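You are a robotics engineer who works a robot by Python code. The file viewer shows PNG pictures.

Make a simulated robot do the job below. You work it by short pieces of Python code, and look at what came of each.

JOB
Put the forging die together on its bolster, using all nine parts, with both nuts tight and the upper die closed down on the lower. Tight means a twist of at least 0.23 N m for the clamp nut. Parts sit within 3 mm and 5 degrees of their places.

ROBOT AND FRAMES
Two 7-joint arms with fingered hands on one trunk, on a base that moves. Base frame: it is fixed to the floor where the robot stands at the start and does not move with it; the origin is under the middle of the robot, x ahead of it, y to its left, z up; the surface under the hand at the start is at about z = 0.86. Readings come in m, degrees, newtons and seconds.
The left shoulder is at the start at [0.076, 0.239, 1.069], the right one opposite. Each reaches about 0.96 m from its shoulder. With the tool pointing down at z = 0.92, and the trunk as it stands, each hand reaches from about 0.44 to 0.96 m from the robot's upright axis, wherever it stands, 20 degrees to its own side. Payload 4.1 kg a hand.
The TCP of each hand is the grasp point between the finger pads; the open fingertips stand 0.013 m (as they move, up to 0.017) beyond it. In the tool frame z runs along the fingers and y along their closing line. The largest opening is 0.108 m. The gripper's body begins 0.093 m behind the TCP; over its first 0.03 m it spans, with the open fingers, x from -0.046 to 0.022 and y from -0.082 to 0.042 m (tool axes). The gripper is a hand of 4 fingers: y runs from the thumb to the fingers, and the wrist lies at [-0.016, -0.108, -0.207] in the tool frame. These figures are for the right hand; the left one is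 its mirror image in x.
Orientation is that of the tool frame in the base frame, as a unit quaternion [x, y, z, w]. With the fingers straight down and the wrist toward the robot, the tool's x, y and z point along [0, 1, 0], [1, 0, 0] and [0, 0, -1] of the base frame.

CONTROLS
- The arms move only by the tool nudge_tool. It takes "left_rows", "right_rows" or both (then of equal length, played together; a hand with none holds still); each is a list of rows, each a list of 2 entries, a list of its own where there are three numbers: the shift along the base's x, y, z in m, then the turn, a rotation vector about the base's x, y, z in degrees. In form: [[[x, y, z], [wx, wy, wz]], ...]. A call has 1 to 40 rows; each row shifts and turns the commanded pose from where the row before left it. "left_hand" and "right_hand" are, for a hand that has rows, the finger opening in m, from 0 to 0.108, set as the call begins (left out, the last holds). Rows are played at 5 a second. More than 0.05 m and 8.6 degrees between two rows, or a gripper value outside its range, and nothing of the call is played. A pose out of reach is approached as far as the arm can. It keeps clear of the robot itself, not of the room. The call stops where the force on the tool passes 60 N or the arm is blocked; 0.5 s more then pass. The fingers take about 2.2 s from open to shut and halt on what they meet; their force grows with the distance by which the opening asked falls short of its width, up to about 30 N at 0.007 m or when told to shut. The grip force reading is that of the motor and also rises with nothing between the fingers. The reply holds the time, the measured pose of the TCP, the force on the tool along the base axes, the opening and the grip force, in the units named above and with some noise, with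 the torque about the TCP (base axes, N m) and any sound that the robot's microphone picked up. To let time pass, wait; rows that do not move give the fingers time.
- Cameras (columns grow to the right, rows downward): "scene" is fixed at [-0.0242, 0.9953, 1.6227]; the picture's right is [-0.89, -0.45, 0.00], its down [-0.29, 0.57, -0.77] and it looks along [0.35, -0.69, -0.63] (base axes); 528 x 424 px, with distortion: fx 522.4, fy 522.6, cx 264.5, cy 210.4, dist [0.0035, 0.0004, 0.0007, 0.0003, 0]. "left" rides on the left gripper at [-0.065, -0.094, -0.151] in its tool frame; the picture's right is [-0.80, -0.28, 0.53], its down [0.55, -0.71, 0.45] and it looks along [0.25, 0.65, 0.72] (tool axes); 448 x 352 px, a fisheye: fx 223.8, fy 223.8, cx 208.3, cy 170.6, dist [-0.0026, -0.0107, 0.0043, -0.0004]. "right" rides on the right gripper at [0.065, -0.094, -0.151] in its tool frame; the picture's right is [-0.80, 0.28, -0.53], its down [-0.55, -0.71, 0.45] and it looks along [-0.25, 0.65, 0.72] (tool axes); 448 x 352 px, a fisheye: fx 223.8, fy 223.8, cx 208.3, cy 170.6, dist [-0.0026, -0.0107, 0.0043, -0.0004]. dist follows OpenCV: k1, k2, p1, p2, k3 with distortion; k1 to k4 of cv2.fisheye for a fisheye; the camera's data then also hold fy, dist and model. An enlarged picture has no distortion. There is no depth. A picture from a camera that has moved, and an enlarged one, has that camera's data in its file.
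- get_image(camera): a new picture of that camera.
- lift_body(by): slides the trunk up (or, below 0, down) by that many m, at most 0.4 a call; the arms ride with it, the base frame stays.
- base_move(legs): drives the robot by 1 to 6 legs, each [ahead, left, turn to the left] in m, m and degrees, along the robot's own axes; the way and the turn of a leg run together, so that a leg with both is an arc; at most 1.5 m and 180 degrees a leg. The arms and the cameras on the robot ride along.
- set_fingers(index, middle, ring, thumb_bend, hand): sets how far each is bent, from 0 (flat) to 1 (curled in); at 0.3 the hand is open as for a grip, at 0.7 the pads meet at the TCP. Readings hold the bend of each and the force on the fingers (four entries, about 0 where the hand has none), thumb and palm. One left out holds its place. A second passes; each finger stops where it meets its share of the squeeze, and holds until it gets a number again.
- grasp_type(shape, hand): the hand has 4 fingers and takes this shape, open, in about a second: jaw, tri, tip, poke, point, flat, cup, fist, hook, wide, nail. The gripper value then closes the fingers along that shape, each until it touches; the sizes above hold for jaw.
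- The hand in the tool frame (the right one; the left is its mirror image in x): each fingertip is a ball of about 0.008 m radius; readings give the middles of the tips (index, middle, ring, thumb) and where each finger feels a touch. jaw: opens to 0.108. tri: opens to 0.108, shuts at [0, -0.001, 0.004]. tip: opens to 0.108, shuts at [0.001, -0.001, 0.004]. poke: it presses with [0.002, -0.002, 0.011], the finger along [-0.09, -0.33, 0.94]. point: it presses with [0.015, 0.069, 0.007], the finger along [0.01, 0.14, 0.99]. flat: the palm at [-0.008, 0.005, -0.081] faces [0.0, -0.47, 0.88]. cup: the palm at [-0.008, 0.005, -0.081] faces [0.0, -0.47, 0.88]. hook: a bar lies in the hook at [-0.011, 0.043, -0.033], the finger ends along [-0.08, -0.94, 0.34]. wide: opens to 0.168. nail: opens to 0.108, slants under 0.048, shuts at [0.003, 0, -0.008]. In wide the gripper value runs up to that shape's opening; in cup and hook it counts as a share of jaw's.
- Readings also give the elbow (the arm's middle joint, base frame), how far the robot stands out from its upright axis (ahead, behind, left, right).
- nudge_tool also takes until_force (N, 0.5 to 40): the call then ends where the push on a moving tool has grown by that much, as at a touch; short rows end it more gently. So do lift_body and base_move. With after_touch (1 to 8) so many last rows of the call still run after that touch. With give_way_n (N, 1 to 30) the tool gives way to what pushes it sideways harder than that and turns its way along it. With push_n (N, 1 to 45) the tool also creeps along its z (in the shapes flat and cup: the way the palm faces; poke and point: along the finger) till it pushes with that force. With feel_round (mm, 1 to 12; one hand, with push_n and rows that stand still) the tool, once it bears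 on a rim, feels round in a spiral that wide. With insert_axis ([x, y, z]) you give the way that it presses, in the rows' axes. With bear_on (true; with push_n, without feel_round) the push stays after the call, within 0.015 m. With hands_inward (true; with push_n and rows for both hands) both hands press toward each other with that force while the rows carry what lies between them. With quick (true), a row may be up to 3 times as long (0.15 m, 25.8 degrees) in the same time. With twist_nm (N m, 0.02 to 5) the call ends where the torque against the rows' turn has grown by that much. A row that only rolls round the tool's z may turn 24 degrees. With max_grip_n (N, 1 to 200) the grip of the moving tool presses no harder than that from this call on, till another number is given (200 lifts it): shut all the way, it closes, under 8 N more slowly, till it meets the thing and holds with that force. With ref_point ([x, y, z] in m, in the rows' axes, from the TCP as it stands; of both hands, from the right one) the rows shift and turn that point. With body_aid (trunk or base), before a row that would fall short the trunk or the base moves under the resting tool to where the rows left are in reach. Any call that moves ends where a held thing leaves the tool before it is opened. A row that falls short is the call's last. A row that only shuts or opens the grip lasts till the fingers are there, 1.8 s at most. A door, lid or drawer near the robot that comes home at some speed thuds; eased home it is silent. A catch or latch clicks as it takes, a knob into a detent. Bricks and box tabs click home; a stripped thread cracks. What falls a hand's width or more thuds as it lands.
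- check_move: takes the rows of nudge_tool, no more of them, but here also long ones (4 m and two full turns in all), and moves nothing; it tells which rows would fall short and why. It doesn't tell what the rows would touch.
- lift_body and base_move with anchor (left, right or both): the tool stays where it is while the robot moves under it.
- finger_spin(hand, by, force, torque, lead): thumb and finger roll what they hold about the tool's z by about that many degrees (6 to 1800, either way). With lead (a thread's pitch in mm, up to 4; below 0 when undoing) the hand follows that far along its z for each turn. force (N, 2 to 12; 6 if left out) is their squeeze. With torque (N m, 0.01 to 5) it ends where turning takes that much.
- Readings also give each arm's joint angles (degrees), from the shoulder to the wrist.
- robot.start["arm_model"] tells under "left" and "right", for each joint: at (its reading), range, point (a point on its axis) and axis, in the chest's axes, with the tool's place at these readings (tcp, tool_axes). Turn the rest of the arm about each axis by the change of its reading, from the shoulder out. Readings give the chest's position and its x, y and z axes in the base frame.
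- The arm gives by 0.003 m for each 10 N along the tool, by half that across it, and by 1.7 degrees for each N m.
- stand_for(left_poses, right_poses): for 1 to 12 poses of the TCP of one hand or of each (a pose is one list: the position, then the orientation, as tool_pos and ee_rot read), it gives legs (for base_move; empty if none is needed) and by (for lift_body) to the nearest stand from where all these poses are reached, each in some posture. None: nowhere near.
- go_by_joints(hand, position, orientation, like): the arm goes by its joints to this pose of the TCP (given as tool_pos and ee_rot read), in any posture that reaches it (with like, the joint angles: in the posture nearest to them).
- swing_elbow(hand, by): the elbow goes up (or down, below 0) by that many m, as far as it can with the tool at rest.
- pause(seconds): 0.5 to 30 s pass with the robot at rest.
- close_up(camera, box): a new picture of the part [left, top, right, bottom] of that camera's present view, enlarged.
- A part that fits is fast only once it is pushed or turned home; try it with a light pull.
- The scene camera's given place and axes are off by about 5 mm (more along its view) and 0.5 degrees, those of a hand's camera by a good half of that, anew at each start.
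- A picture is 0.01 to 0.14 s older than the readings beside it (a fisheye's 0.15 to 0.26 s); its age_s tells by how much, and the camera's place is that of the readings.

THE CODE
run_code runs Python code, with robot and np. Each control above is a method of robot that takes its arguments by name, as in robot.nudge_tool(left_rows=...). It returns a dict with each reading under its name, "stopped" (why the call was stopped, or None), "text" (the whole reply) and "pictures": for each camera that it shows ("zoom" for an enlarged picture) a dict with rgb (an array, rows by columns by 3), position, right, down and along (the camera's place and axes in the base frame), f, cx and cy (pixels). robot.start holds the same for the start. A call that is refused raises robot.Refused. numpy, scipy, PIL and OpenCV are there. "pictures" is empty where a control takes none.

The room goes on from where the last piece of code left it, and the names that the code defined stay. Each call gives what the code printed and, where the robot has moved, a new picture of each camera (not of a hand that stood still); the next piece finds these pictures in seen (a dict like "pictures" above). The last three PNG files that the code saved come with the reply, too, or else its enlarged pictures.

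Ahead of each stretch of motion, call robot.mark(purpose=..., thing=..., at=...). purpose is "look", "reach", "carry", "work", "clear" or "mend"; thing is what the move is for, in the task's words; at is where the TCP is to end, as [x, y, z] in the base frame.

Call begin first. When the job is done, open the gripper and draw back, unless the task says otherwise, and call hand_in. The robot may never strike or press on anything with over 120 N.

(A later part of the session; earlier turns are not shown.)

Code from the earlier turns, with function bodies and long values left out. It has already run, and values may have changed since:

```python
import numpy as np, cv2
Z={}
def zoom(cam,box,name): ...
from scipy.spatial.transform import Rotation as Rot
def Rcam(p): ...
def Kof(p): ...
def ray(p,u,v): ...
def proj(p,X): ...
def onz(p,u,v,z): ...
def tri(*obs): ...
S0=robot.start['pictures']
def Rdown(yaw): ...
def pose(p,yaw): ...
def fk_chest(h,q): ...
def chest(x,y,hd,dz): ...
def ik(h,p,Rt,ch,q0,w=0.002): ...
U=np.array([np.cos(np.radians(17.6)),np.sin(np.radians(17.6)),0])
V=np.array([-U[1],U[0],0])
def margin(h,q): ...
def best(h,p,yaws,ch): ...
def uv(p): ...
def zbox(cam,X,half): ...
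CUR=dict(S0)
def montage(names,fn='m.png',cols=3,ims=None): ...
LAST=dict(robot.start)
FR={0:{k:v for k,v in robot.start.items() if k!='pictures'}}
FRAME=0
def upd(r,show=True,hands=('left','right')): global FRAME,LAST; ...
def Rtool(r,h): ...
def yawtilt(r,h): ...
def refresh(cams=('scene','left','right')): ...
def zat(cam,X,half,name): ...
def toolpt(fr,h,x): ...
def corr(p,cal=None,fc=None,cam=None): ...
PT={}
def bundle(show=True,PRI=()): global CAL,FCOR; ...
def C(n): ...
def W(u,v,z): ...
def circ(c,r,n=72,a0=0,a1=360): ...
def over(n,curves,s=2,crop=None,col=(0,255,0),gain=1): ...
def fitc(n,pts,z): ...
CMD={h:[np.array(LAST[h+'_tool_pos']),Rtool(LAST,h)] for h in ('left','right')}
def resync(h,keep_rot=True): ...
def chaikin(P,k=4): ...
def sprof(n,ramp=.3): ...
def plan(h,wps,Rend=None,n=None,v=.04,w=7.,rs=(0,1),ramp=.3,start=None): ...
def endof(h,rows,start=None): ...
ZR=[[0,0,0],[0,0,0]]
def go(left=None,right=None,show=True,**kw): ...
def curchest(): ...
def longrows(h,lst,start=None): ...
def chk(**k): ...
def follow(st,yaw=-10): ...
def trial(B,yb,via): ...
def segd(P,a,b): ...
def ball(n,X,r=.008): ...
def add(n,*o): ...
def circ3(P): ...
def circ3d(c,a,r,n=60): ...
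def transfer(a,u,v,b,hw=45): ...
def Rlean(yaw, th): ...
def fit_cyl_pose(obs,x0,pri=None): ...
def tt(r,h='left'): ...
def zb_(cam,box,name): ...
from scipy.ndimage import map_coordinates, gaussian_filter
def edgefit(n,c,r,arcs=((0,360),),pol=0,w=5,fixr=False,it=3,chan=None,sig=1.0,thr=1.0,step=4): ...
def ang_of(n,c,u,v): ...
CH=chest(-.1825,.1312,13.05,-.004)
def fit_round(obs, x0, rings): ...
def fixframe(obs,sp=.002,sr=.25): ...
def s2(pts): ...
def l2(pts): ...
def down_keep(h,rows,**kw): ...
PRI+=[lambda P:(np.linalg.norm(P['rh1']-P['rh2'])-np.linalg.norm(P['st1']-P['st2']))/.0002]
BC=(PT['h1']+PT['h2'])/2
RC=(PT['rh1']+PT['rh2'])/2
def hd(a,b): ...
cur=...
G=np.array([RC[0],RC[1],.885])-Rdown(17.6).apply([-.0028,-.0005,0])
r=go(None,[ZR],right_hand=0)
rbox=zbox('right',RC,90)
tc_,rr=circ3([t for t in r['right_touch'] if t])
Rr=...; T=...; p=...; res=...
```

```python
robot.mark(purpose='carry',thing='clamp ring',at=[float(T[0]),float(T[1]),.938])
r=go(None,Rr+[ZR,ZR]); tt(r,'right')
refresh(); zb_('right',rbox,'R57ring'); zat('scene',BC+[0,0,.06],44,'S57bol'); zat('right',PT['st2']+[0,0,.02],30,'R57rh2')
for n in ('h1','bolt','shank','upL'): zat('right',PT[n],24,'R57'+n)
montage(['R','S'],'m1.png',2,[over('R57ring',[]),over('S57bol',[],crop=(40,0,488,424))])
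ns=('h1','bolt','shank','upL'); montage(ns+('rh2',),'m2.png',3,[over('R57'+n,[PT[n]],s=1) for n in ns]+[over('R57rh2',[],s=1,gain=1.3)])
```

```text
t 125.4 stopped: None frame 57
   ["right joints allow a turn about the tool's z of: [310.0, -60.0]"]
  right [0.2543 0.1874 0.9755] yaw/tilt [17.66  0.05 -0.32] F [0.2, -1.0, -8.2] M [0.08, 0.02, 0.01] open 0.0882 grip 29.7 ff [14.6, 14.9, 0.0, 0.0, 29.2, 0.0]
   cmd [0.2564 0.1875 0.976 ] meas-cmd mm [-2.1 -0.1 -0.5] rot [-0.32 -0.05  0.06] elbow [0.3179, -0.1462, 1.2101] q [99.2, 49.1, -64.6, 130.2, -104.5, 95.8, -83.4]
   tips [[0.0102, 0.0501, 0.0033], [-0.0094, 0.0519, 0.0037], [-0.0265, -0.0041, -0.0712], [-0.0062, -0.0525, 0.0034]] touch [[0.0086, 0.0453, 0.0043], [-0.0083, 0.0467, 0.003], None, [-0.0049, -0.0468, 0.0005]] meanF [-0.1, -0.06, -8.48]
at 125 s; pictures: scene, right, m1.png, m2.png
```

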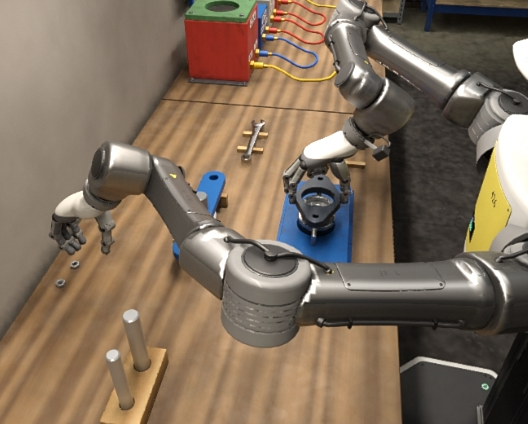

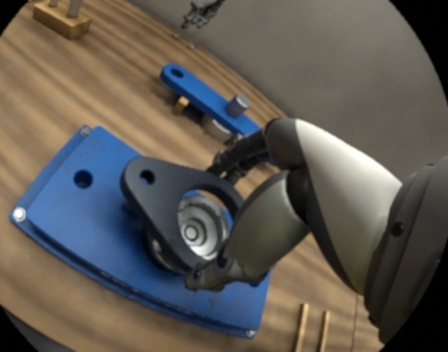

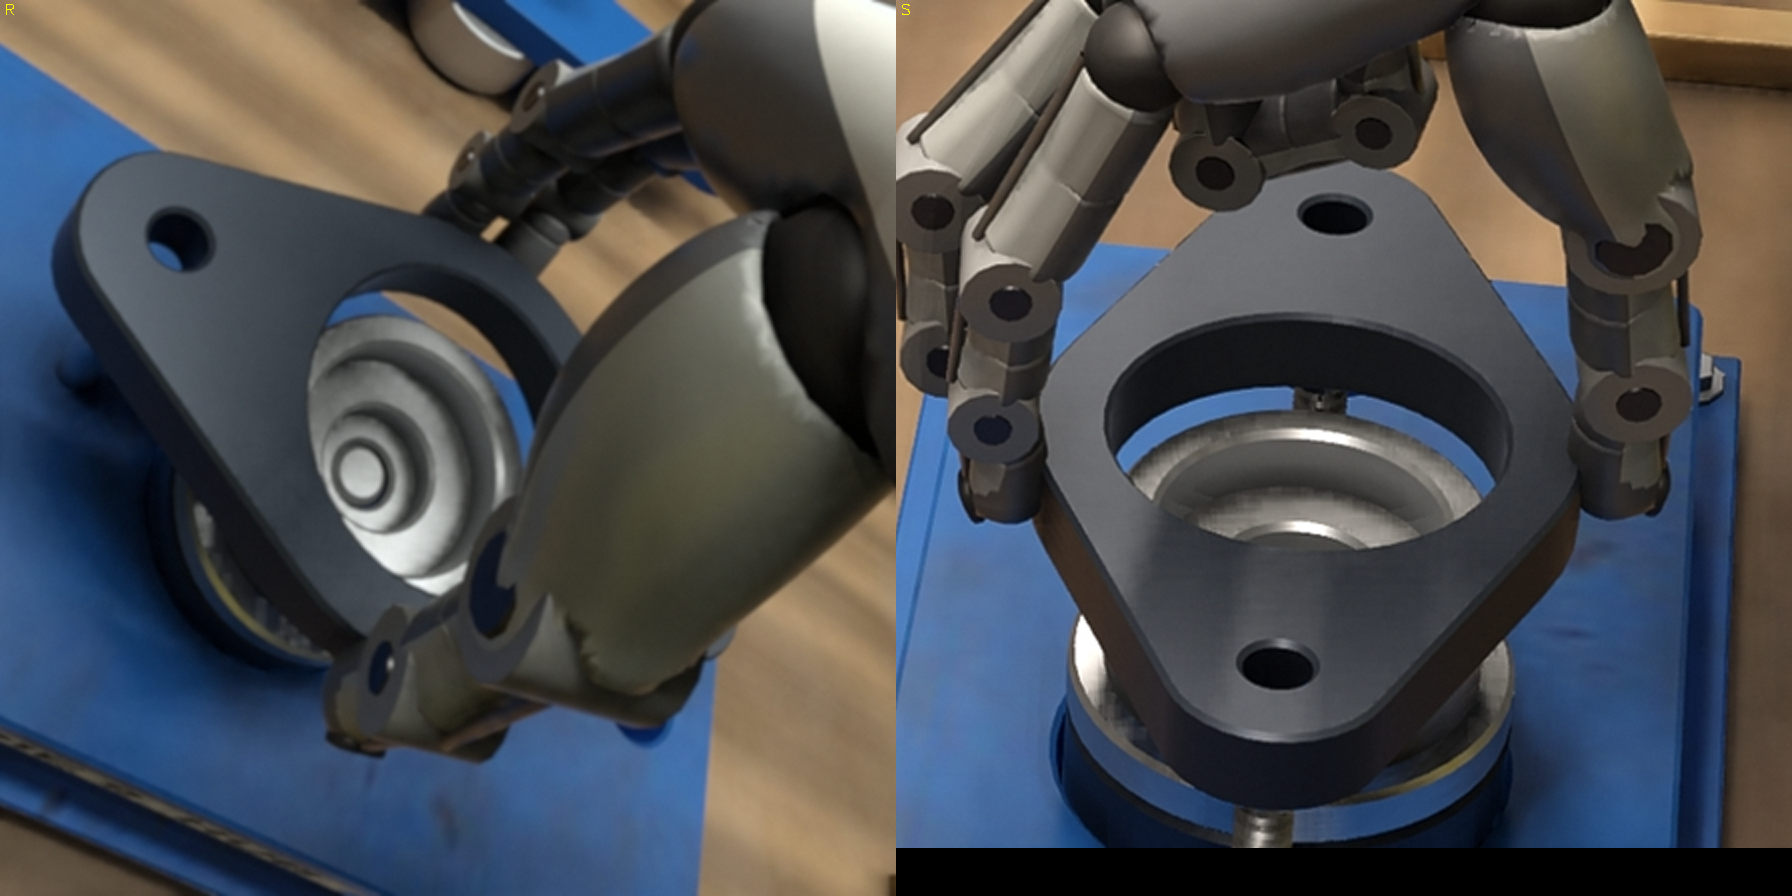

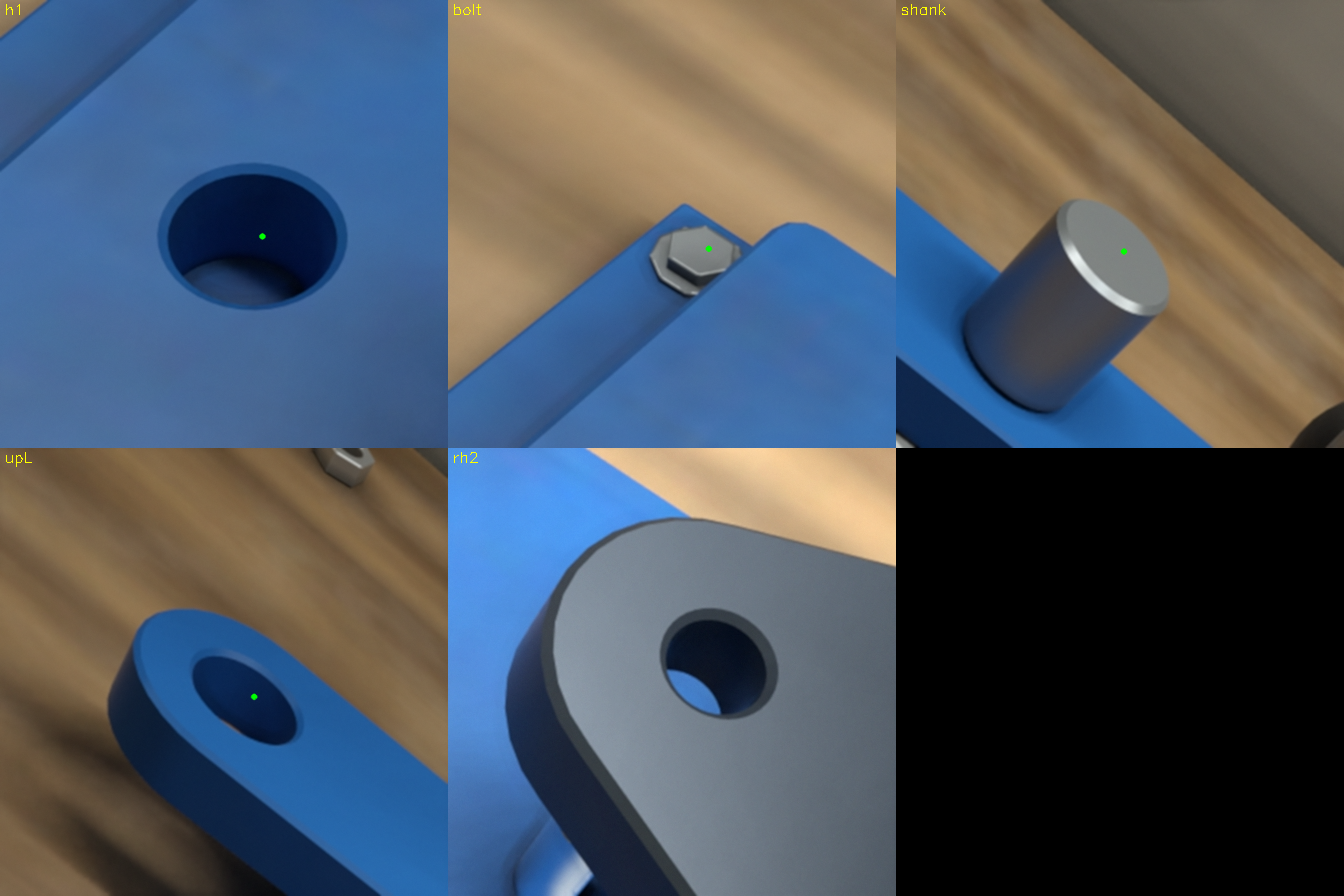

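```python
fixframe([('h1','R57h1',252,236),('bolt','R57bolt',253,247),('shank','R57shank',220,251),('upL','R57upL',248,249)])
A2,e=tri((C('R57rh2'),271,215),(C('S57bol'),)+s2([(1278,664)])[0]); print(A2,e)
u_,v_=s2([(1335,215)])[0]
from scipy.optimize import brentq
Ls=np.linalg.norm(PT['st1']-PT['st2'])
z1=brentq(lambda z:np.linalg.norm(onz(C('S57bol'),u_,v_,z)-A2)-Ls,.96,1.0); A1=onz(C('S57bol'),u_,v_,z1)
print('hole2',uv(A2),'stud2',uv(PT['st2'])); print('hole1',uv(A1),'stud1',uv(PT['st1']),'yaw',hd(A2,A1))
print('scene-only studs',uv(onz(C('S52bol'),*s2([(1290,648)])[0],PT['st2'][2])),uv(onz(C('S52bol'),*s2([(1351,173)])[0],PT['st1'][2])))
c,r_,e,_=edgefit('S54bol',[BC[0],BC[1],.9575],.026,pol=0,w=4); print('die',uv(c),r_,e)
```

```text
('right', 57) [ 0.5 -0.8  0.6] [0.05 0.06 0.  ] [ 0.3 -0.6 -0.3  0.8  0.7  0.5 -0.6 -0.6]
[0.2369 0.2476 0.9802] [0.0001, 0.0001]
hole2 [0.3007 0.1643 0.9802] stud2 [0.3009 0.1641 0.9542]
hole1 [0.3011 0.0328 0.9757] stud1 [0.301  0.0326 0.9542] yaw 17.792730247442663
scene-only studs [0.301  0.1646 0.9542] [0.3012 0.0321 0.9542]
die [0.3005 0.0981 0.9575] 0.025943335794255437 4.5024384749577095e-06
at 125 s; pictures: none, as the robot has not moved
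```

```python
rv=[float(x) for x in -.9*U]
Rr=[[[0,0,-.001],rv],[[0,0,-.003],rv]]+[[[0,0,-.005],[0,0,0]]]*8
r=down_keep('right',Rr,until_force=7)
r=upd(robot.pause(seconds=.5),hands=('right',)); tt(r,'right')
refresh(); zat('right',BC+[0,0,.035],90,'R59bol'); zat('scene',BC+[0,0,.035],44,'S59bol')
montage(['R','S'],'m1.png',2,[over('R59bol',[]),over('S59bol',[],crop=(40,0,488,424))])
```

```text
t 128.0 stopped: stopped in row 10 (right hand): the force on the tool changed by as much as was asked; the commanded pose now lies on the row's line, as far along as the tool got frame 58
   ["right joints allow a turn about the tool's z of: [300.0, -60.0]", "stopped in row 10 (right hand): the force on the tool changed by as much as was asked; the commanded pose now lies on the row's line, as far along as the tool got"]
  right [0.2564 0.1876 0.9408] yaw/tilt [17.66  0.85 -1.75] F [0.6, 0.3, -5.1] M [0.08, -0.11, -0.01] open 0.0881 grip 30.5 ff [15.4, 14.9, 0.0, 0.1, 29.7, 0.1]
   cmd [0.2564 0.1875 0.932 ] meas-cmd mm [0.  0.1 8.8] rot [-0.04 -0.3   0.06] elbow [0.3275, -0.1339, 1.1943] q [97.0, 46.6, -68.0, 131.6, -109.3, 96.4, -81.1]
   tips [[0.0098, 0.049, 0.0047], [-0.0091, 0.0513, 0.0039], [-0.0265, -0.0041, -0.0712], [-0.0062, -0.0525, 0.0034]] touch [[0.01, 0.0453, 0.0054], [-0.0081, 0.047, 0.0038], None, [-0.0052, -0.0475, 0.0017]] meanF None
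t 128.6 stopped: None frame 59
  right [0.2564 0.1876 0.9408] yaw/tilt [17.66  0.85 -1.75] F [-0.1, 0.2, -6.1] M [0.07, -0.12, -0.02] open 0.0881 grip 30.2 ff [15.3, 14.9, 0.0, 0.0, 29.9, 0.0]
   tips [[0.0098, 0.049, 0.0047], [-0.0091, 0.0513, 0.0039], [-0.0265, -0.0041, -0.0712], [-0.0062, -0.0525, 0.0034]] touch [[0.0091, 0.0454, 0.0055], [-0.0083, 0.0465, 0.0037], None, [-0.0048, -0.0469, 0.0014]] meanF [-0.23, 0.17, -5.44]
at 129 s; pictures: scene, right, m1.png
```

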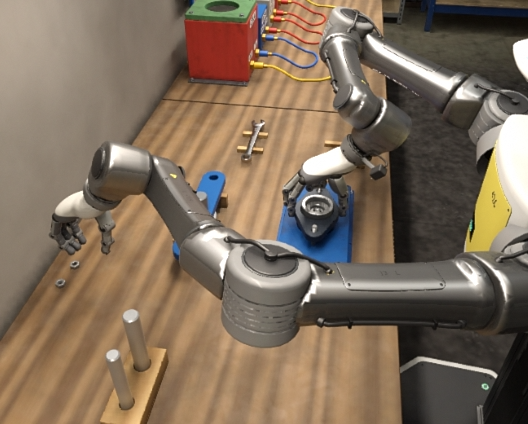

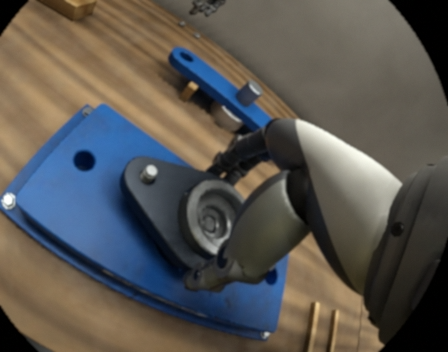

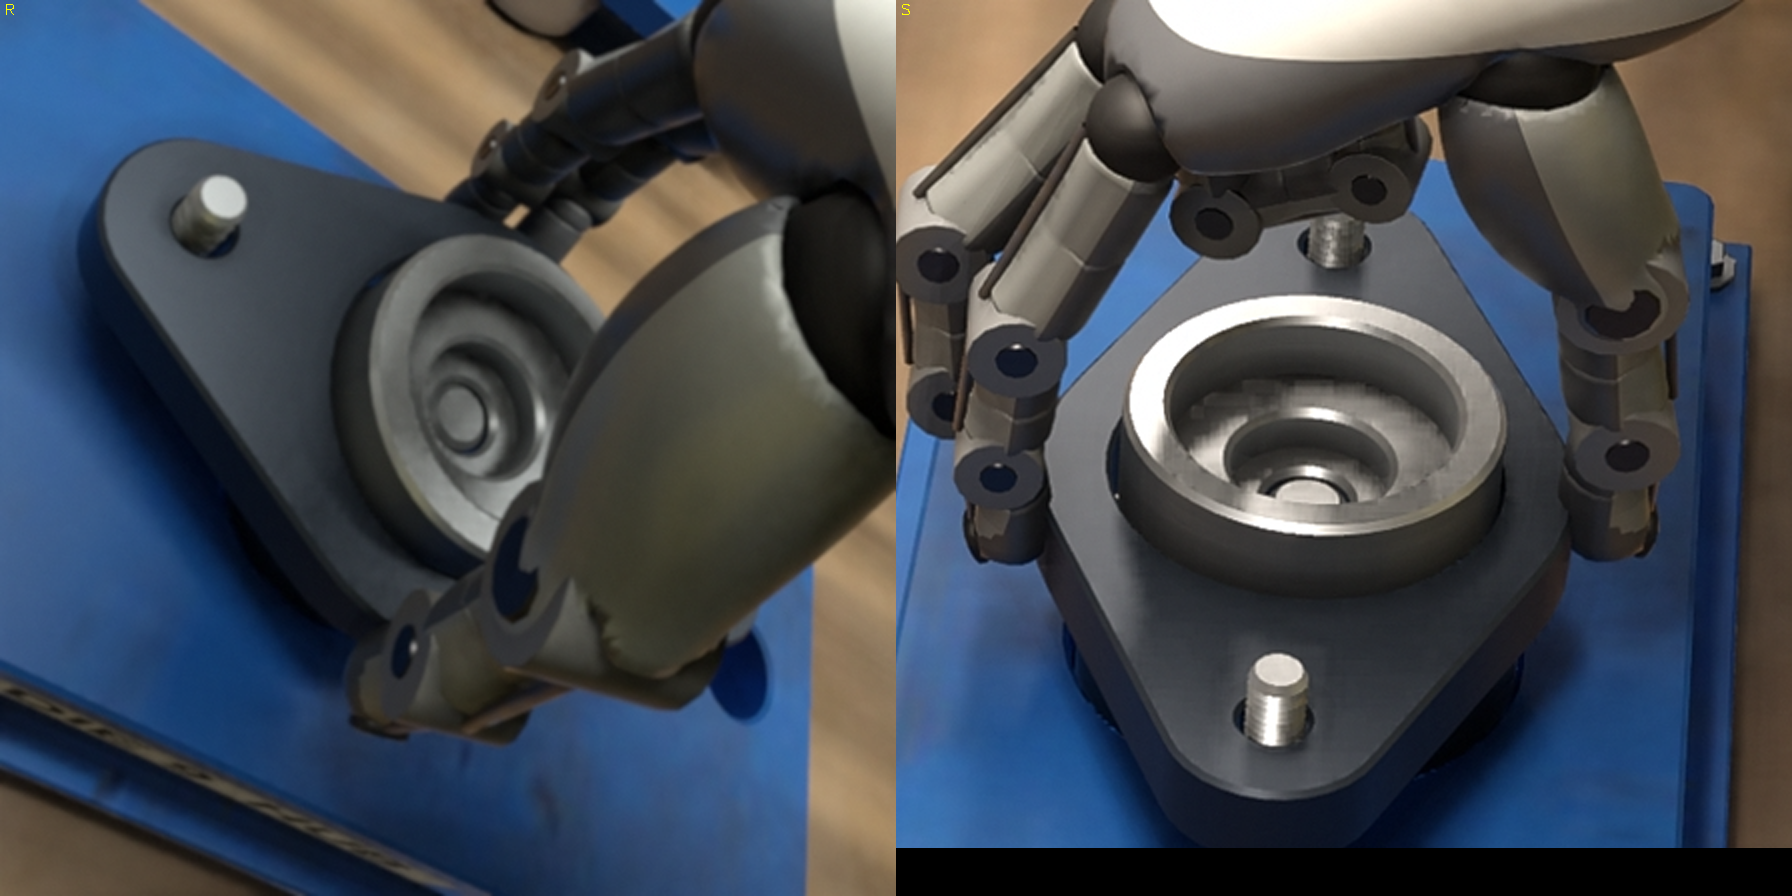

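```python
p=CMD['right'][0]; PK=W(.33,-.19,.985)
Rr=plan('right',[[p[0],p[1],1.02],PK+[0,0,.02]+.08*V,PK],52,v=.04,rs=(.2,1))
P=np.cumsum([a for a,b in Rr],0)+p; print(np.array([uv(x) for x in P])[:6])
res=chk(right_rows=Rr); print(len(Rr),res)
if res==['every row is in reach']:
    robot.mark(purpose='clear',thing='clamp ring',at=[float(x) for x in PK])
    r=go(None,[ZR],right_hand=.108)
    r=go(None,Rr+[ZR,ZR])
    refresh(); zat('right',BC+[0,0,.04],45,'R61bol'); zat('scene',BC+[0,0,.035],44,'S61bol')
    montage(['R','S'],'m1.png',2,[over('R61bol',[PT['st1'],PT['st2'],PT['h2']]),over('S61bol',[],crop=(40,0,488,424))])
```

```text
[[ 0.3011  0.1012  0.9488]
 [ 0.3011  0.1009  0.9714]
 [ 0.3027  0.0892  1.0009]
 [ 0.3075  0.0548  1.0122]
 [ 0.3125  0.0181  1.0136]
 [ 0.3175 -0.0185  1.0115]]
12 ['right hand would fall short: row 10, 11 (row 10: joint 7 at its end (1 is at the shoulder); short by 0.017 m and 2.0 degrees; another posture of the arm reaches the last pose; with body_aid the robot looks for a place from which the rows are in reach)']
at 129 s; pictures: scene
```

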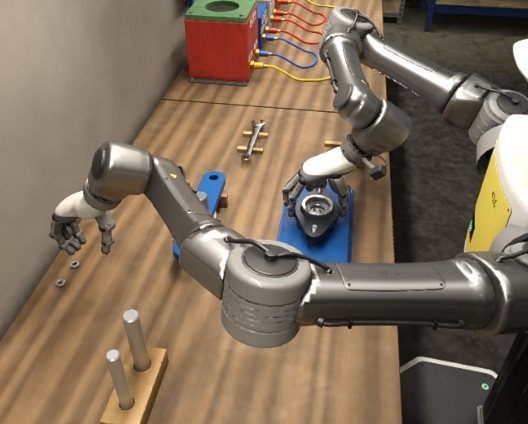

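```python
def wallimg(p,uw,vs,zs):
    Vv,Zz=np.meshgrid(vs,zs); X=uw*U+Vv.reshape(-1,1)*V+Zz.reshape(-1,1)*np.array([0,0,1.]); q=proj(p,X).reshape(len(zs),len(vs),2).astype(np.float32)
    im=p['rgb'].astype(np.float32); w=cv2.remap(im,q[...,0],q[...,1],cv2.INTER_LINEAR,borderValue=0); return w
vs=np.arange(.7,-.3,-.002); zs=np.arange(1.3,.86,-.002)
views={'L0':corr(dict(S0['left'],frame=0),cam='left'),'R0':corr(dict(S0['right'],frame=0),cam='right'),'Lnow':corr(CUR['left'],cam='left'),'S':corr(CUR['scene'],cam='scene')}
ims=[]
for n,p in views.items():
    w=wallimg(p,.84,vs,zs).mean(2); hp=gaussian_filter(w,1.5)-gaussian_filter(w,12); ims.append(np.repeat(np.clip(128+hp*40,0,255).astype(np.uint8)[...,None],3,2))
montage(list(views),'m2.png',2,ims)
```

```text
at 129 s; pictures: m2.png
```

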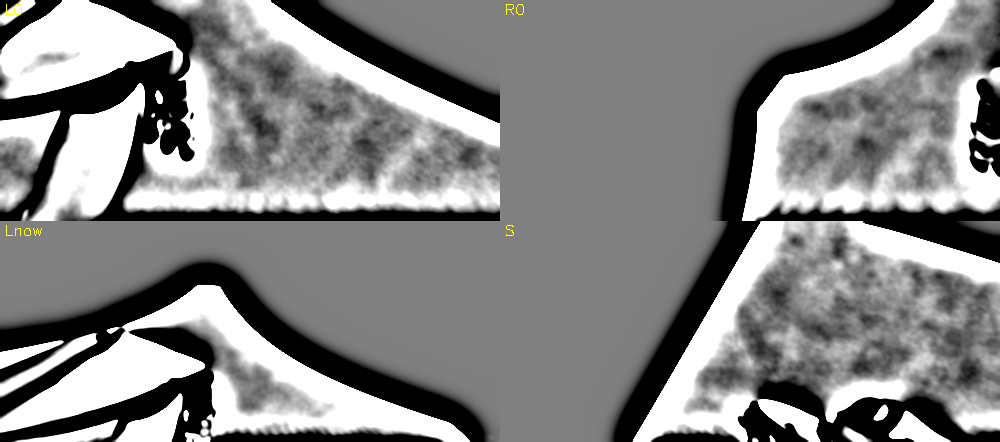

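```python
def hpw(p,uw,vs,zs):
    w=wallimg(p,uw,vs,zs).mean(2); return (gaussian_filter(w,1.2)-gaussian_filter(w,7))[10:-10,10:-10]
for a_,b_,vs,zs in (('L0','R0',np.arange(.10,-.20,-.002),np.arange(1.06,.90,-.002)),('L0','S',np.arange(.26,-.02,-.002),np.arange(1.15,1.0,-.002))):
    out=[]
    for uw in np.arange(.81,.93,.006):
        A=hpw(views[a_],uw,vs,zs);B=hpw(views[b_],uw,vs,zs); m=(np.abs(A)<3)&(np.abs(B)<3); out.append((round(uw,3),round(float(np.corrcoef(A[m],B[m])[0,1]),2)))
    print(a_,b_,[(float(a),b) for a,b in out])
for PK,yaw in ((W(.33,-.19,.985),38),(W(.30,-.18,.985),40),(W(.30,-.18,.985),35)):
    Rr=plan('right',[[p[0],p[1],1.02],PK+[0,0,.02]+.08*V,PK],yaw,v=.04,rs=(.2,1)); print(yaw,chk(right_rows=Rr))
```

```text
L0 R0 [(0.81, 0.38), (0.816, 0.48), (0.822, 0.52), (0.828, 0.58), (0.834, 0.66), (0.84, 0.71), (0.846, 0.64), (0.852, 0.5), (0.858, 0.36), (0.864, 0.27), (0.87, 0.2), (0.876, 0.12), (0.882, 0.01), (0.888, -0.05), (0.894, -0.05), (0.9, -0.06), (0.906, -0.06), (0.912, -0.04), (0.918, -0.02), (0.924, 0.02)]
L0 S [(0.81, -0.02), (0.816, 0.09), (0.822, 0.23), (0.828, 0.43), (0.834, 0.65), (0.84, 0.72), (0.846, 0.62), (0.852, 0.39), (0.858, 0.2), (0.864, 0.07), (0.87, 0.03), (0.876, -0.02), (0.882, -0.05), (0.888, -0.12), (0.894, -0.14), (0.9, -0.07), (0.906, -0.06), (0.912, -0.06), (0.918, -0.07), (0.924, -0.13)]
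Traceback (most recent call last):
  File "code75", line 10, in <module>
    Rr=plan('right',[[p[0],p[1],1.02],PK+[0,0,.02]+.08*V,PK],yaw,v=.04,rs=(.2,1)); print(yaw,chk(right_rows=Rr))
                      ~^^^
KeyError: 0
at 129 s; pictures: none, as the robot has not moved
```

```python
p=CMD['right'][0]; PK=W(.31,-.18,.985)
for yaw in (40,35,30):
    Rr=plan('right',[[p[0],p[1],1.02],PK+[0,0,.02]+.08*V,PK],yaw,v=.04,rs=(.2,1)); res=chk(right_rows=Rr); print(yaw,res)
    if res==['every row is in reach']: break
if res==['every row is in reach']:
    robot.mark(purpose='clear',thing='clamp ring',at=[float(x) for x in PK])
    r=go(None,[ZR],right_hand=.108)
    r=go(None,Rr+[ZR,ZR])
    refresh(); zat('right',BC+[0,0,.04],45,'R61bol'); zat('scene',BC+[0,0,.035],44,'S61bol')
    montage(['R','S'],'m1.png',2,[over('R61bol',[PT['st1'],PT['st2'],PT['h2']]),over('S61bol',[],crop=(40,0,488,424))])
    def hexa(c,a0,R=.0098): return circ(c,R,7,a0,a0+360)
    montage(['n1','n2'],'m2.png',2,[over('L38n1',[PT['nut1']],s=3,crop=(100,130,340,370)),over('L38n2',[PT['nut2']],s=3,crop=(100,130,340,370))])
```

```text
40 ['every row is in reach']
t 130.1 stopped: None frame 60
   ["right joints allow a turn about the tool's z of: [300.0, -60.0]"]
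  right [0.2555 0.1877 0.9406] yaw/tilt [17.66  0.62 -1.87] F [0.8, -0.4, 0.7] M [0.0, 0.0, -0.01] open 0.1057 grip 0.0 ff [0.0, 0.0, 0.0, 0.0, 0.1, 0.0]
   cmd [0.2564 0.1875 0.9408] meas-cmd mm [-0.9  0.2 -0.2] rot [-0.16 -0.07  0.06] elbow [0.3275, -0.1339, 1.1943] q [96.9, 46.6, -68.0, 131.6, -109.2, 96.4, -81.2]
t 133.3 stopped: None frame 61
   ["right joints allow a turn about the tool's z of: [350.0, 0.0]"]
  right [ 0.3479 -0.0786  0.983 ] yaw/tilt [39.95 -0.1  -0.21] F [-0.5, 1.4, 0.4] M [-0.01, 0.01, -0.03] open 0.1057 grip 0.0 ff [0.0, 0.0, 0.1, 0.0, 0.0, 0.0]
   cmd [ 0.3499 -0.0778  0.985 ] meas-cmd mm [-2.  -0.8 -2. ] rot [-0.21  0.1  -0.05] elbow [0.0728, -0.4251, 1.1972] q [65.1, 106.7, -55.4, 122.9, -76.6, 52.0, -170.5]
at 133 s; pictures: scene, right, m1.png, m2.png
```

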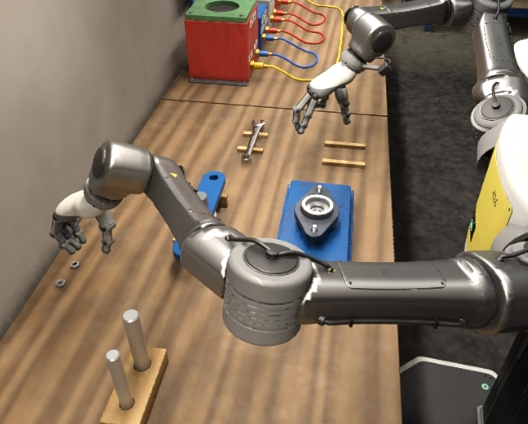

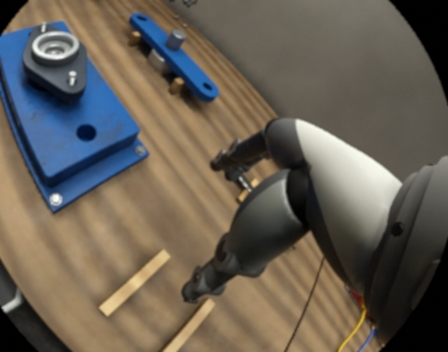

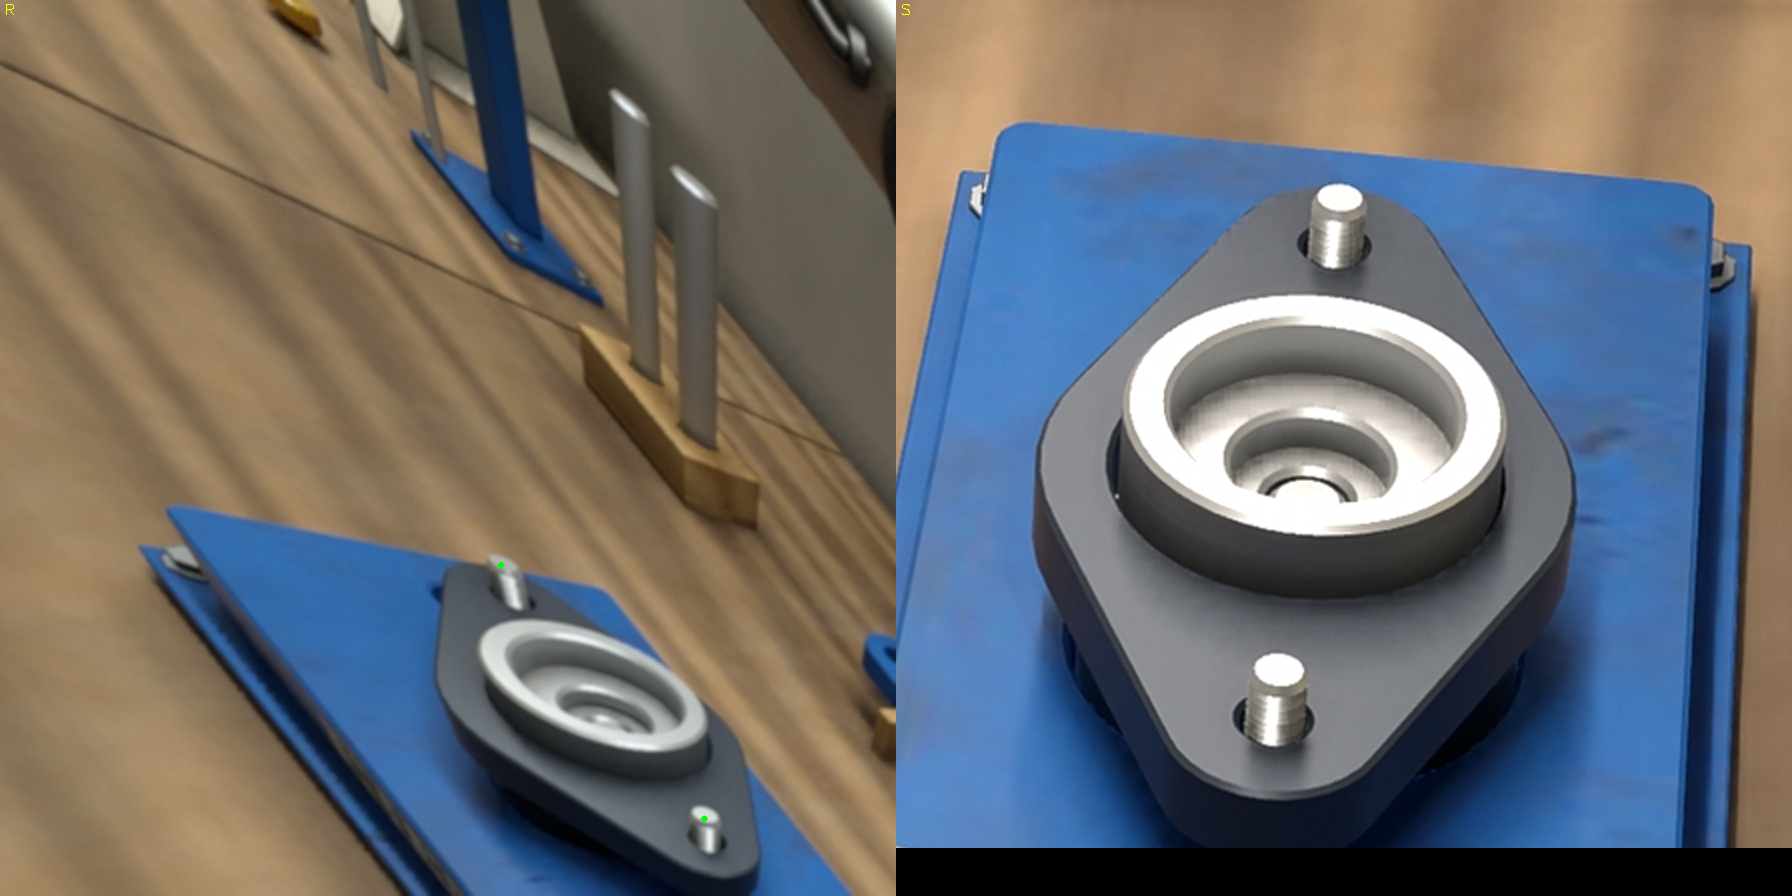

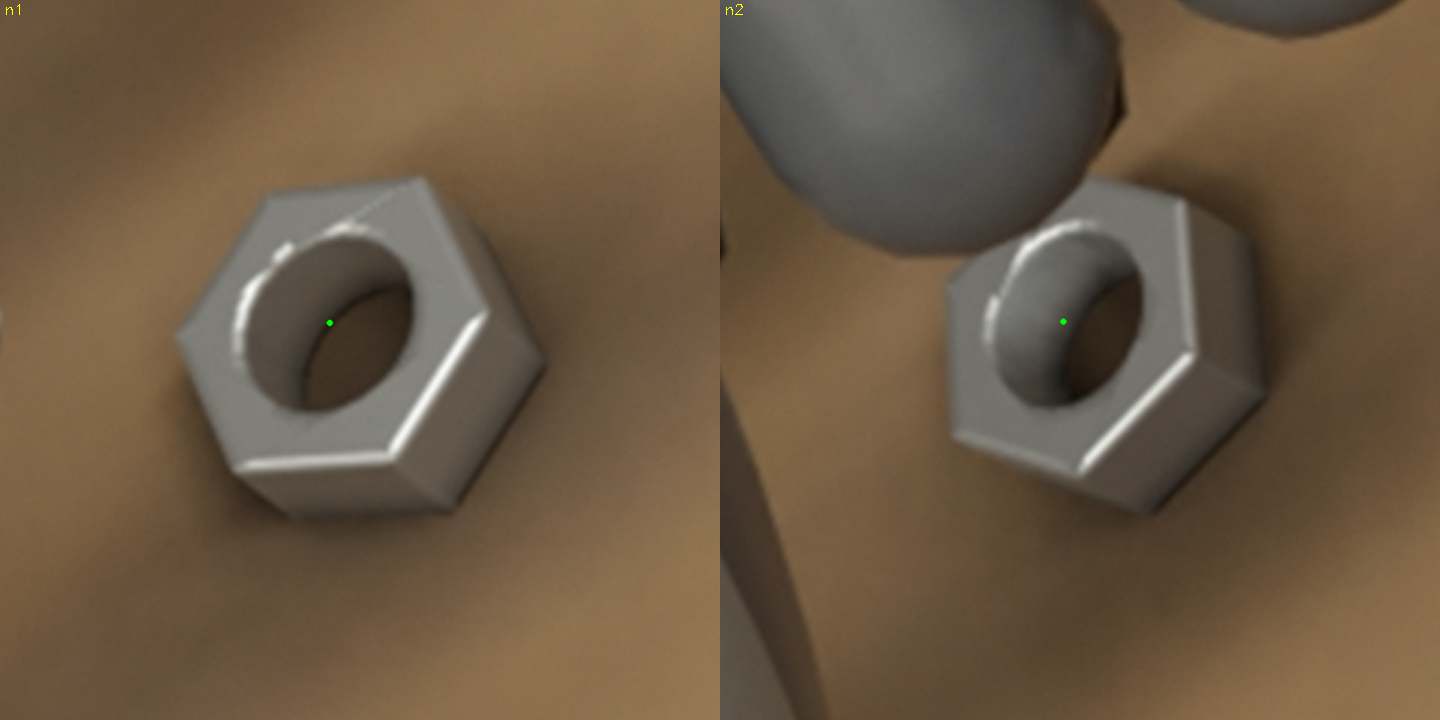

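```python
def hexang(n,pts,z):
    P=np.array([onz(C(n),u,v,z) for u,v in pts]); c,r_=circ3(P); a=np.arctan2(P[:,1]-c[1],P[:,0]-c[0]); a0=np.degrees(np.angle(np.exp(6j*a).mean()))/6
    return c,r_,(a0+30+30)%60-30
zn=PT['nut1'][2]
print(hexang('L38n1',[(100+x/3,130+y/3) for x,y in [(424,178),(488,312),(393,460),(236,470),(178,337),(270,193)]],zn),PT['nut1'])
print(hexang('L38n2',[(100+(x-720)/3,130+y/3) for x,y in [(1184,200),(1194,355),(1083,472),(953,436),(949,286)]],zn),PT['nut2'])
o,d=ray(C('L38n1'),100+545/3,130+362/3); v_=onz(C('L38n1'),100+488/3,130+312/3,zn); t=((v_-o)[:2]@d[:2])/(d[:2]@d[:2]); print('thickness',zn-(o+t*d)[2])
print('ring top',[ (z,uv(onz(C('S61bol'),*s2([(1273,718)])[0],z))) for z in (.941,.943)],uv(PT['st2']))
for n in ('st1','st2'):
    print(n,best('left',[PT[n][0],PT[n][1],.955],(-10,-20,-30,-45,-60,-72,-90,-110,-130,-150),CH))
print(best('left',[PT['nut2'][0],PT['nut2'][1],.87],(-10,0,10,20,30,40),CH),best('left',[PT['nut1'][0],PT['nut1'][1],.87],(-10,0,10,20,30,40),CH))
```

```text
(array([0.6621, 0.482 ]), np.float64(0.0096457880972724), np.float64(-20.155046412885113)) [0.6623 0.482  0.8689]
(array([0.6514, 0.5334]), np.float64(0.009549610927238187), np.float64(26.1845912632297)) [0.6515 0.5339 0.869 ]
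thickness 0.00732271975544696
ring top [(0.941, array([0.3013, 0.1611, 0.941 ])), (0.943, array([0.3012, 0.1634, 0.943 ]))] [0.3009 0.1641 0.9542]
st1 [(-10, 0, 133, 5), (-20, 0, 133, 12), (-30, 0, 133, 19), (-45, 0, 132, 27), (-60, 0, 129, 33), (-72, 0, 126, 34), (-90, 0, 120, 29), (-110, 0, 112, 20), (-130, 0, 103, 14), (-150, 0, 95, 15)]
st2 [(-10, 25, 140, 3), (-20, 23, 140, 3), (-30, 20, 140, 3), (-45, 12, 140, 3), (-60, 2, 140, 3), (-72, 0, 138, 25), (-90, 0, 132, 23), (-110, 0, 124, 13), (-130, 0, 117, 12), (-150, 0, 111, 12)]
[(-10, 0, 37, 51), (0, 0, 44, 52), (10, 0, 47, 53), (20, 0, 47, 50), (30, 0, 46, 47), (40, 0, 41, 43)] [(-10, 0, 39, 47), (0, 0, 44, 49), (10, 0, 46, 49), (20, 0, 46, 48), (30, 0, 43, 45), (40, 0, 38, 43)]
at 133 s; pictures: none, as the robot has not moved
```

```python
robot.mark(purpose='reach',thing='first clamp nut',at=[float(PT['nut1'][0]),float(PT['nut1'][1]),.866])
r=upd(robot.grasp_type(shape='nail',hand='left'),hands=('left',)); tt(r)
n1=np.array([.6622,.4820,.869]); G=np.array([n1[0],n1[1],.888])-Rdown(39.8).apply([-.002,0,0])
Lr=plan('left',[[.625,.481,.925],G+[0,0,.02],G],39.8,n=11,rs=(0,.85))
res=chk(left_rows=Lr+[[[0,0,-.025],[0,0,0]]]); print(res)
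if res==['every row is in reach']:
    r=go(Lr+[ZR,ZR],left_hand=.027); tt(r)
    refresh(); zat('left',n1+[0,0,.008],40,'L63n1'); zat('scene',n1+[0,0,.02],44,'S63n1')
    tl=[toolpt(FRAME,'left',LAST['left_fingertips'][i]) for i in (0,3)]; print(tl,(tl[0]+tl[1])/2)
    cur=[circ(n1,.0096,7,9.8,369.8),n1]
    montage(['L','S'],'m1.png',2,[over('L63n1',cur+[ball('L63n1',t,.007) for t in tl]),over('S63n1',cur+[ball('S63n1',t,.007) for t in tl],crop=(40,0,488,424))])
```

```text
t 134.2 stopped: None frame 62
  left [0.5969 0.479  0.9476] yaw/tilt [10.14 -0.18  0.15] F [-0.3, 0.0, 0.6] M [0.02, -0.02, 0.03] open 0.1081 grip 0.0 ff [0.0, 0.1, 0.0, 0.0, 0.1, 0.1]
   tips [[-0.0012, 0.0619, 0.003], [0.0102, -0.0036, -0.0486], [0.0267, -0.0075, -0.057], [0.0063, -0.0604, 0.0016]] touch None meanF None
['every row is in reach']
t 138.1 stopped: None frame 63
   ["left joints allow a turn about the tool's z of: [60.0, -10.0]"]
  left [0.6598 0.4854 0.8855] yaw/tilt [39.69 -0.31  0.15] F [0.3, 0.3, -0.4] M [0.03, 0.01, 0.03] open 0.0275 grip 0.2 ff [0.0, 0.0, 0.0, 0.1, 0.0, 0.0]
   cmd [0.6609 0.4835 0.888 ] meas-cmd mm [-1.1  1.9 -2.5] rot [ 0.15  0.31 -0.11] elbow [0.2238, 0.4836, 1.1004] q [90.2, 25.7, -87.0, 46.3, 65.9, -68.0, 73.4]
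   tips [[-0.0015, 0.021, -0.0082], [0.01, -0.0039, -0.051], [0.0271, -0.0069, -0.0593], [0.0001, -0.022, -0.0091]] touch None meanF [-0.02, -0.14, -0.07]
[array([0.677 , 0.4976, 0.8936]), array([0.6429, 0.4714, 0.8947])] [0.6599 0.4845 0.8941]
at 138 s; pictures: scene, left, m1.png
```

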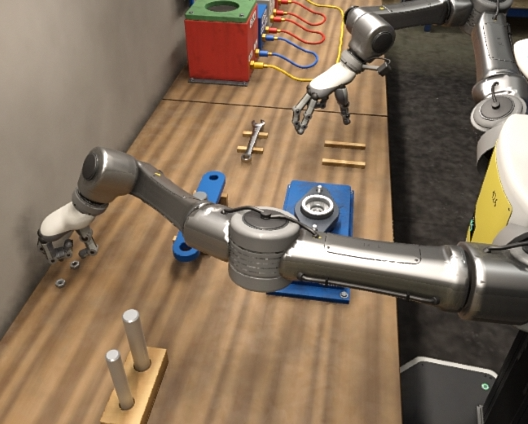

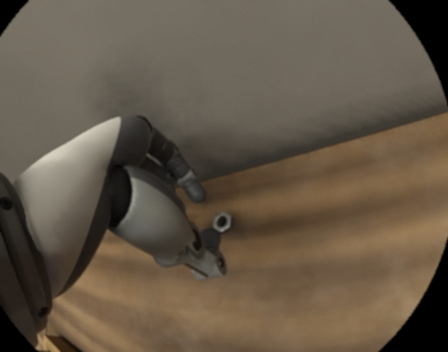

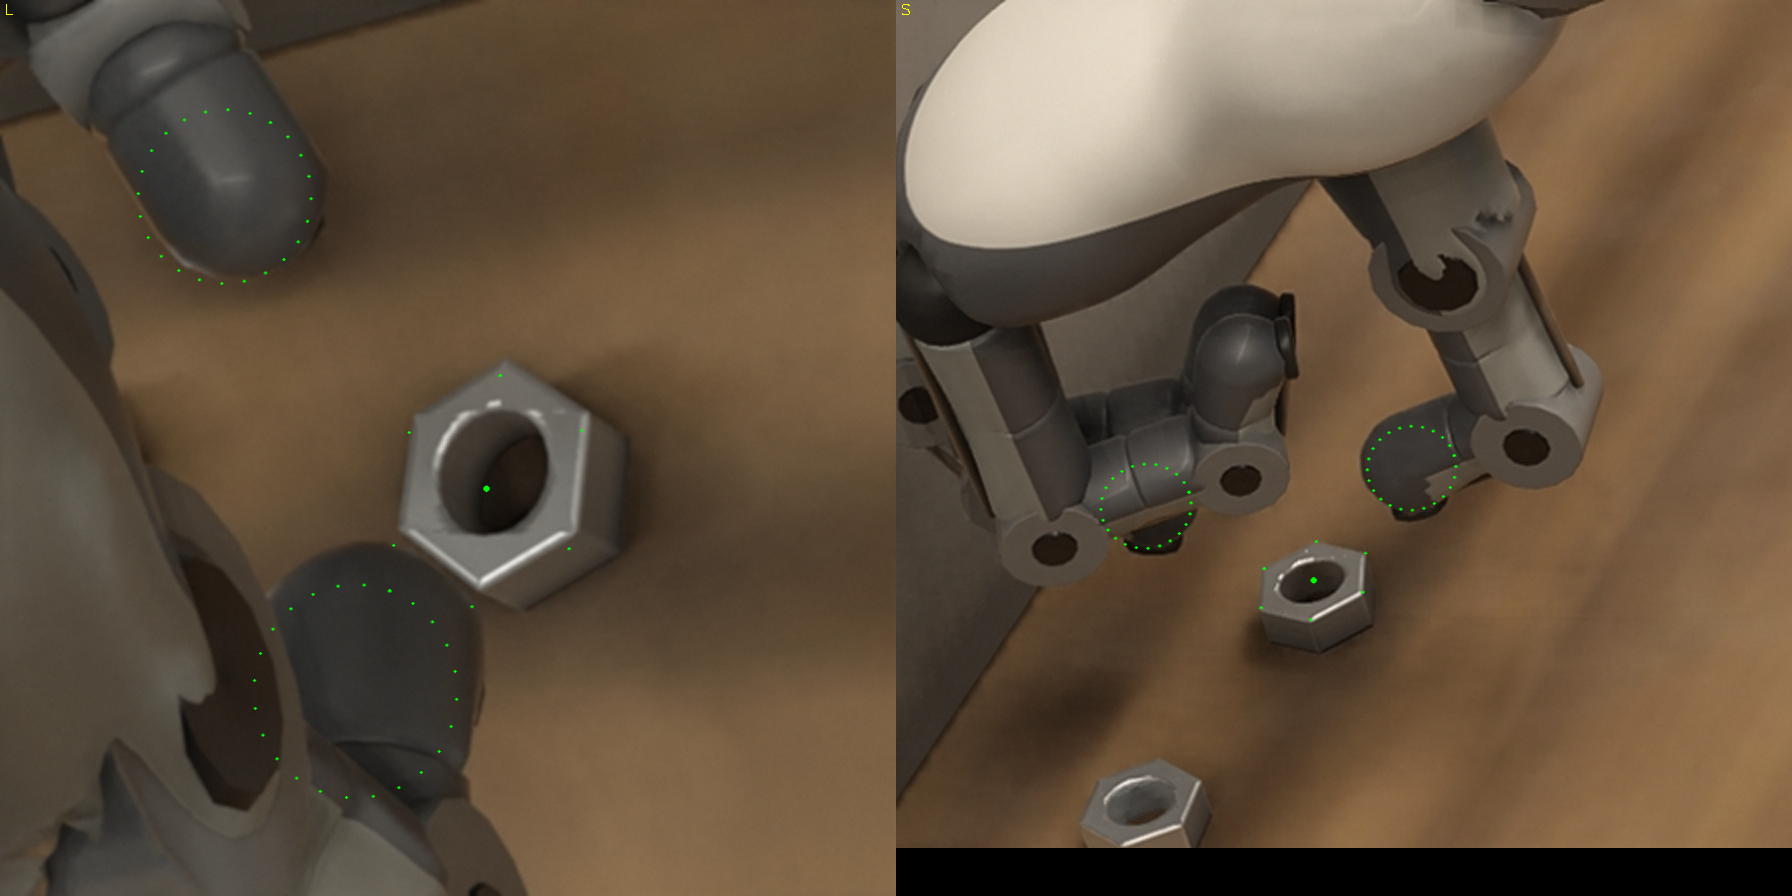

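```python
def camtool(h):
    D={p['frame']:p for p in Z.values() if p['cam']==h and p['frame'] not in (7,15)}; ps=[];Rs=[]
    for fr,p in D.items():
        r=FR[fr]; Rt=Rtool(r,h); q=corr(p,None,{}); ps.append(Rt.inv().apply(q['position']-np.array(r[h+'_tool_pos']))); Rs.append((Rt.inv()*Rot.from_matrix(Rcam(q).T)).as_quat())
    return np.mean(ps,0),Rot.from_quat(Rs).mean(),np.std(ps,0)
CT={h:camtool(h) for h in ('left','right')}; print(CT['left'][0],CT['left'][2],CT['right'][0],CT['right'][2])
def intool(n):  # picture with its camera expressed in the tool frame
    p=dict(Z[n]); t,R,_=CT[p['cam']]; M=R.as_matrix().T; p.update(position=t,right=M[0],down=M[1],along=M[2]); return p
camz=C('L63n1')['position'][2]+CT['left'][0][2]; print('tcp z by cam',camz)
for tz in (.8855,.887,.888): print(tz,onz(intool('L63n1'),246,236,tz-.869)*1000)
print('cam-based nut',onz(C('L63n1'),246,236,.869),'tcp by cam',C('L63n1')['position']-Rdown(39.8).apply(CT['left'][0]))
```

```text
[-0.0668 -0.0891 -0.149 ] [0.0012 0.0007 0.0008] [ 0.0698 -0.0907 -0.1499] [0.001  0.001  0.0008]
tcp z by cam 0.8846364322678533
0.8855 [-3.6273  0.4505 16.5   ]
0.887 [-3.0546  1.2621 18.    ]
0.888 [-2.6727  1.8032 19.    ]
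cam-based nut [0.6636 0.4818 0.869 ] tcp by cam [0.6616 0.4839 0.8846]
at 138 s; pictures: none, as the robot has not moved
```

```python
CMD['left'][0][2]=.886
Lr=[[[.0008,-.0009,-.006],[0,0,0]],[[.0005,-.0006,-.007],[0,0,0]],[[0,0,-.005],[0,0,0]]]+[[[0,0,-.003],[0,0,0]]]*4
r=down_keep('left',Lr,until_force=3)
refresh(('left',)); nbox=zbox('left',n1,34); zb_('left',nbox,'L64n1')
if r['stopped']:
    xy=CMD['left'][0][:2].copy()
    r=go([ZR]*3,left_hand=0,max_grip_n=5,push_n=3); tt(r); CMD['left'][0][:2]=xy
    zb_('left',nbox,'L65n1')
    r=go([[[0,0,.008],[0,0,0]]]*2+[ZR,ZR]); tt(r); zb_('left',nbox,'L66n1')
    refresh(); zat('scene',n1+[0,0,.02],44,'S66n1')
    montage(['L64n1','L65n1','L66n1','S66n1'],'m1.png',2)
```

```text
t 140.2 stopped: stopped in row 7 (left hand): the force on the tool changed by as much as was asked; the commanded pose now lies on the row's line, as far along as the tool got frame 64
   ["left joints allow a turn about the tool's z of: [60.0, -10.0]", "stopped in row 7 (left hand): the force on the tool changed by as much as was asked; the commanded pose now lies on the row's line, as far along as the tool got"]
  left [0.6611 0.4832 0.8601] yaw/tilt [39.69 -0.26  0.25] F [-0.2, 0.0, 1.7] M [0.01, -0.05, 0.01] open 0.0277 grip 0.1 ff [1.7, 0.0, 0.0, 0.0, 0.0, 0.0]
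   cmd [0.6622 0.482  0.856 ] meas-cmd mm [-1.1  1.2  4.1] rot [ 0.25  0.26 -0.11] elbow [0.2244, 0.4839, 1.0885] q [89.5, 25.1, -90.2, 46.1, 66.9, -65.5, 75.2]
   tips [[-0.0022, 0.0206, -0.0078], [0.01, -0.0039, -0.051], [0.0271, -0.0069, -0.0593], [0.0001, -0.022, -0.0091]] touch [[-0.0053, 0.0173, 0.0013], None, None, None] meanF None
t 142.2 stopped: None frame 65
   ["left joints allow a turn about the tool's z of: [60.0, -10.0]"]
  left [0.6613 0.4831 0.8596] yaw/tilt [39.69 -0.26  0.25] F [-0.4, 0.7, 2.2] M [-0.01, -0.01, -0.02] open 0.014 grip 4.9 ff [5.8, 0.0, 0.0, 0.0, 4.9, 0.0]
   cmd [0.6622 0.482  0.8601] meas-cmd mm [-0.9  1.1 -0.5] rot [ 0.25  0.26 -0.11] elbow [0.225, 0.4838, 1.0904] q [89.4, 24.9, -90.2, 45.8, 67.1, -65.5, 74.9]
   tips [[-0.0033, 0.0138, -0.0081], [0.0084, -0.0037, -0.0605], [0.0269, -0.0056, -0.068], [-0.0014, -0.0146, -0.0088]] touch [[-0.0038, 0.0092, -0.0055], None, None, [-0.0011, -0.0088, -0.0072]] meanF [-0.19, 0.22, 2.35]
t 143.2 stopped: None frame 66
   ["left joints allow a turn about the tool's z of: [60.0, -10.0]"]
  left [0.6599 0.4818 0.8748] yaw/tilt [39.69 -0.26  0.25] F [0.1, 0.3, 0.3] M [0.05, 0.01, 0.01] open 0.0122 grip 4.8 ff [3.3, 0.0, 0.0, 0.0, 3.8, 0.0]
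   cmd [0.6622 0.482  0.8756] meas-cmd mm [-2.3 -0.2 -0.8] rot [ 0.25  0.26 -0.11] elbow [0.2276, 0.4856, 1.0965] q [90.4, 25.7, -89.5, 46.7, 67.3, -66.7, 74.6]
   tips [[-0.0021, 0.0126, -0.0081], [0.0088, -0.0026, -0.061], [0.0271, -0.0044, -0.0695], [-0.0012, -0.0135, -0.009]] touch [[-0.001, 0.0082, -0.0041], None, None, [0.0008, -0.0089, -0.0009]] meanF [-0.24, -0.1, 0.24]
at 143 s; pictures: scene, left, m1.png
```

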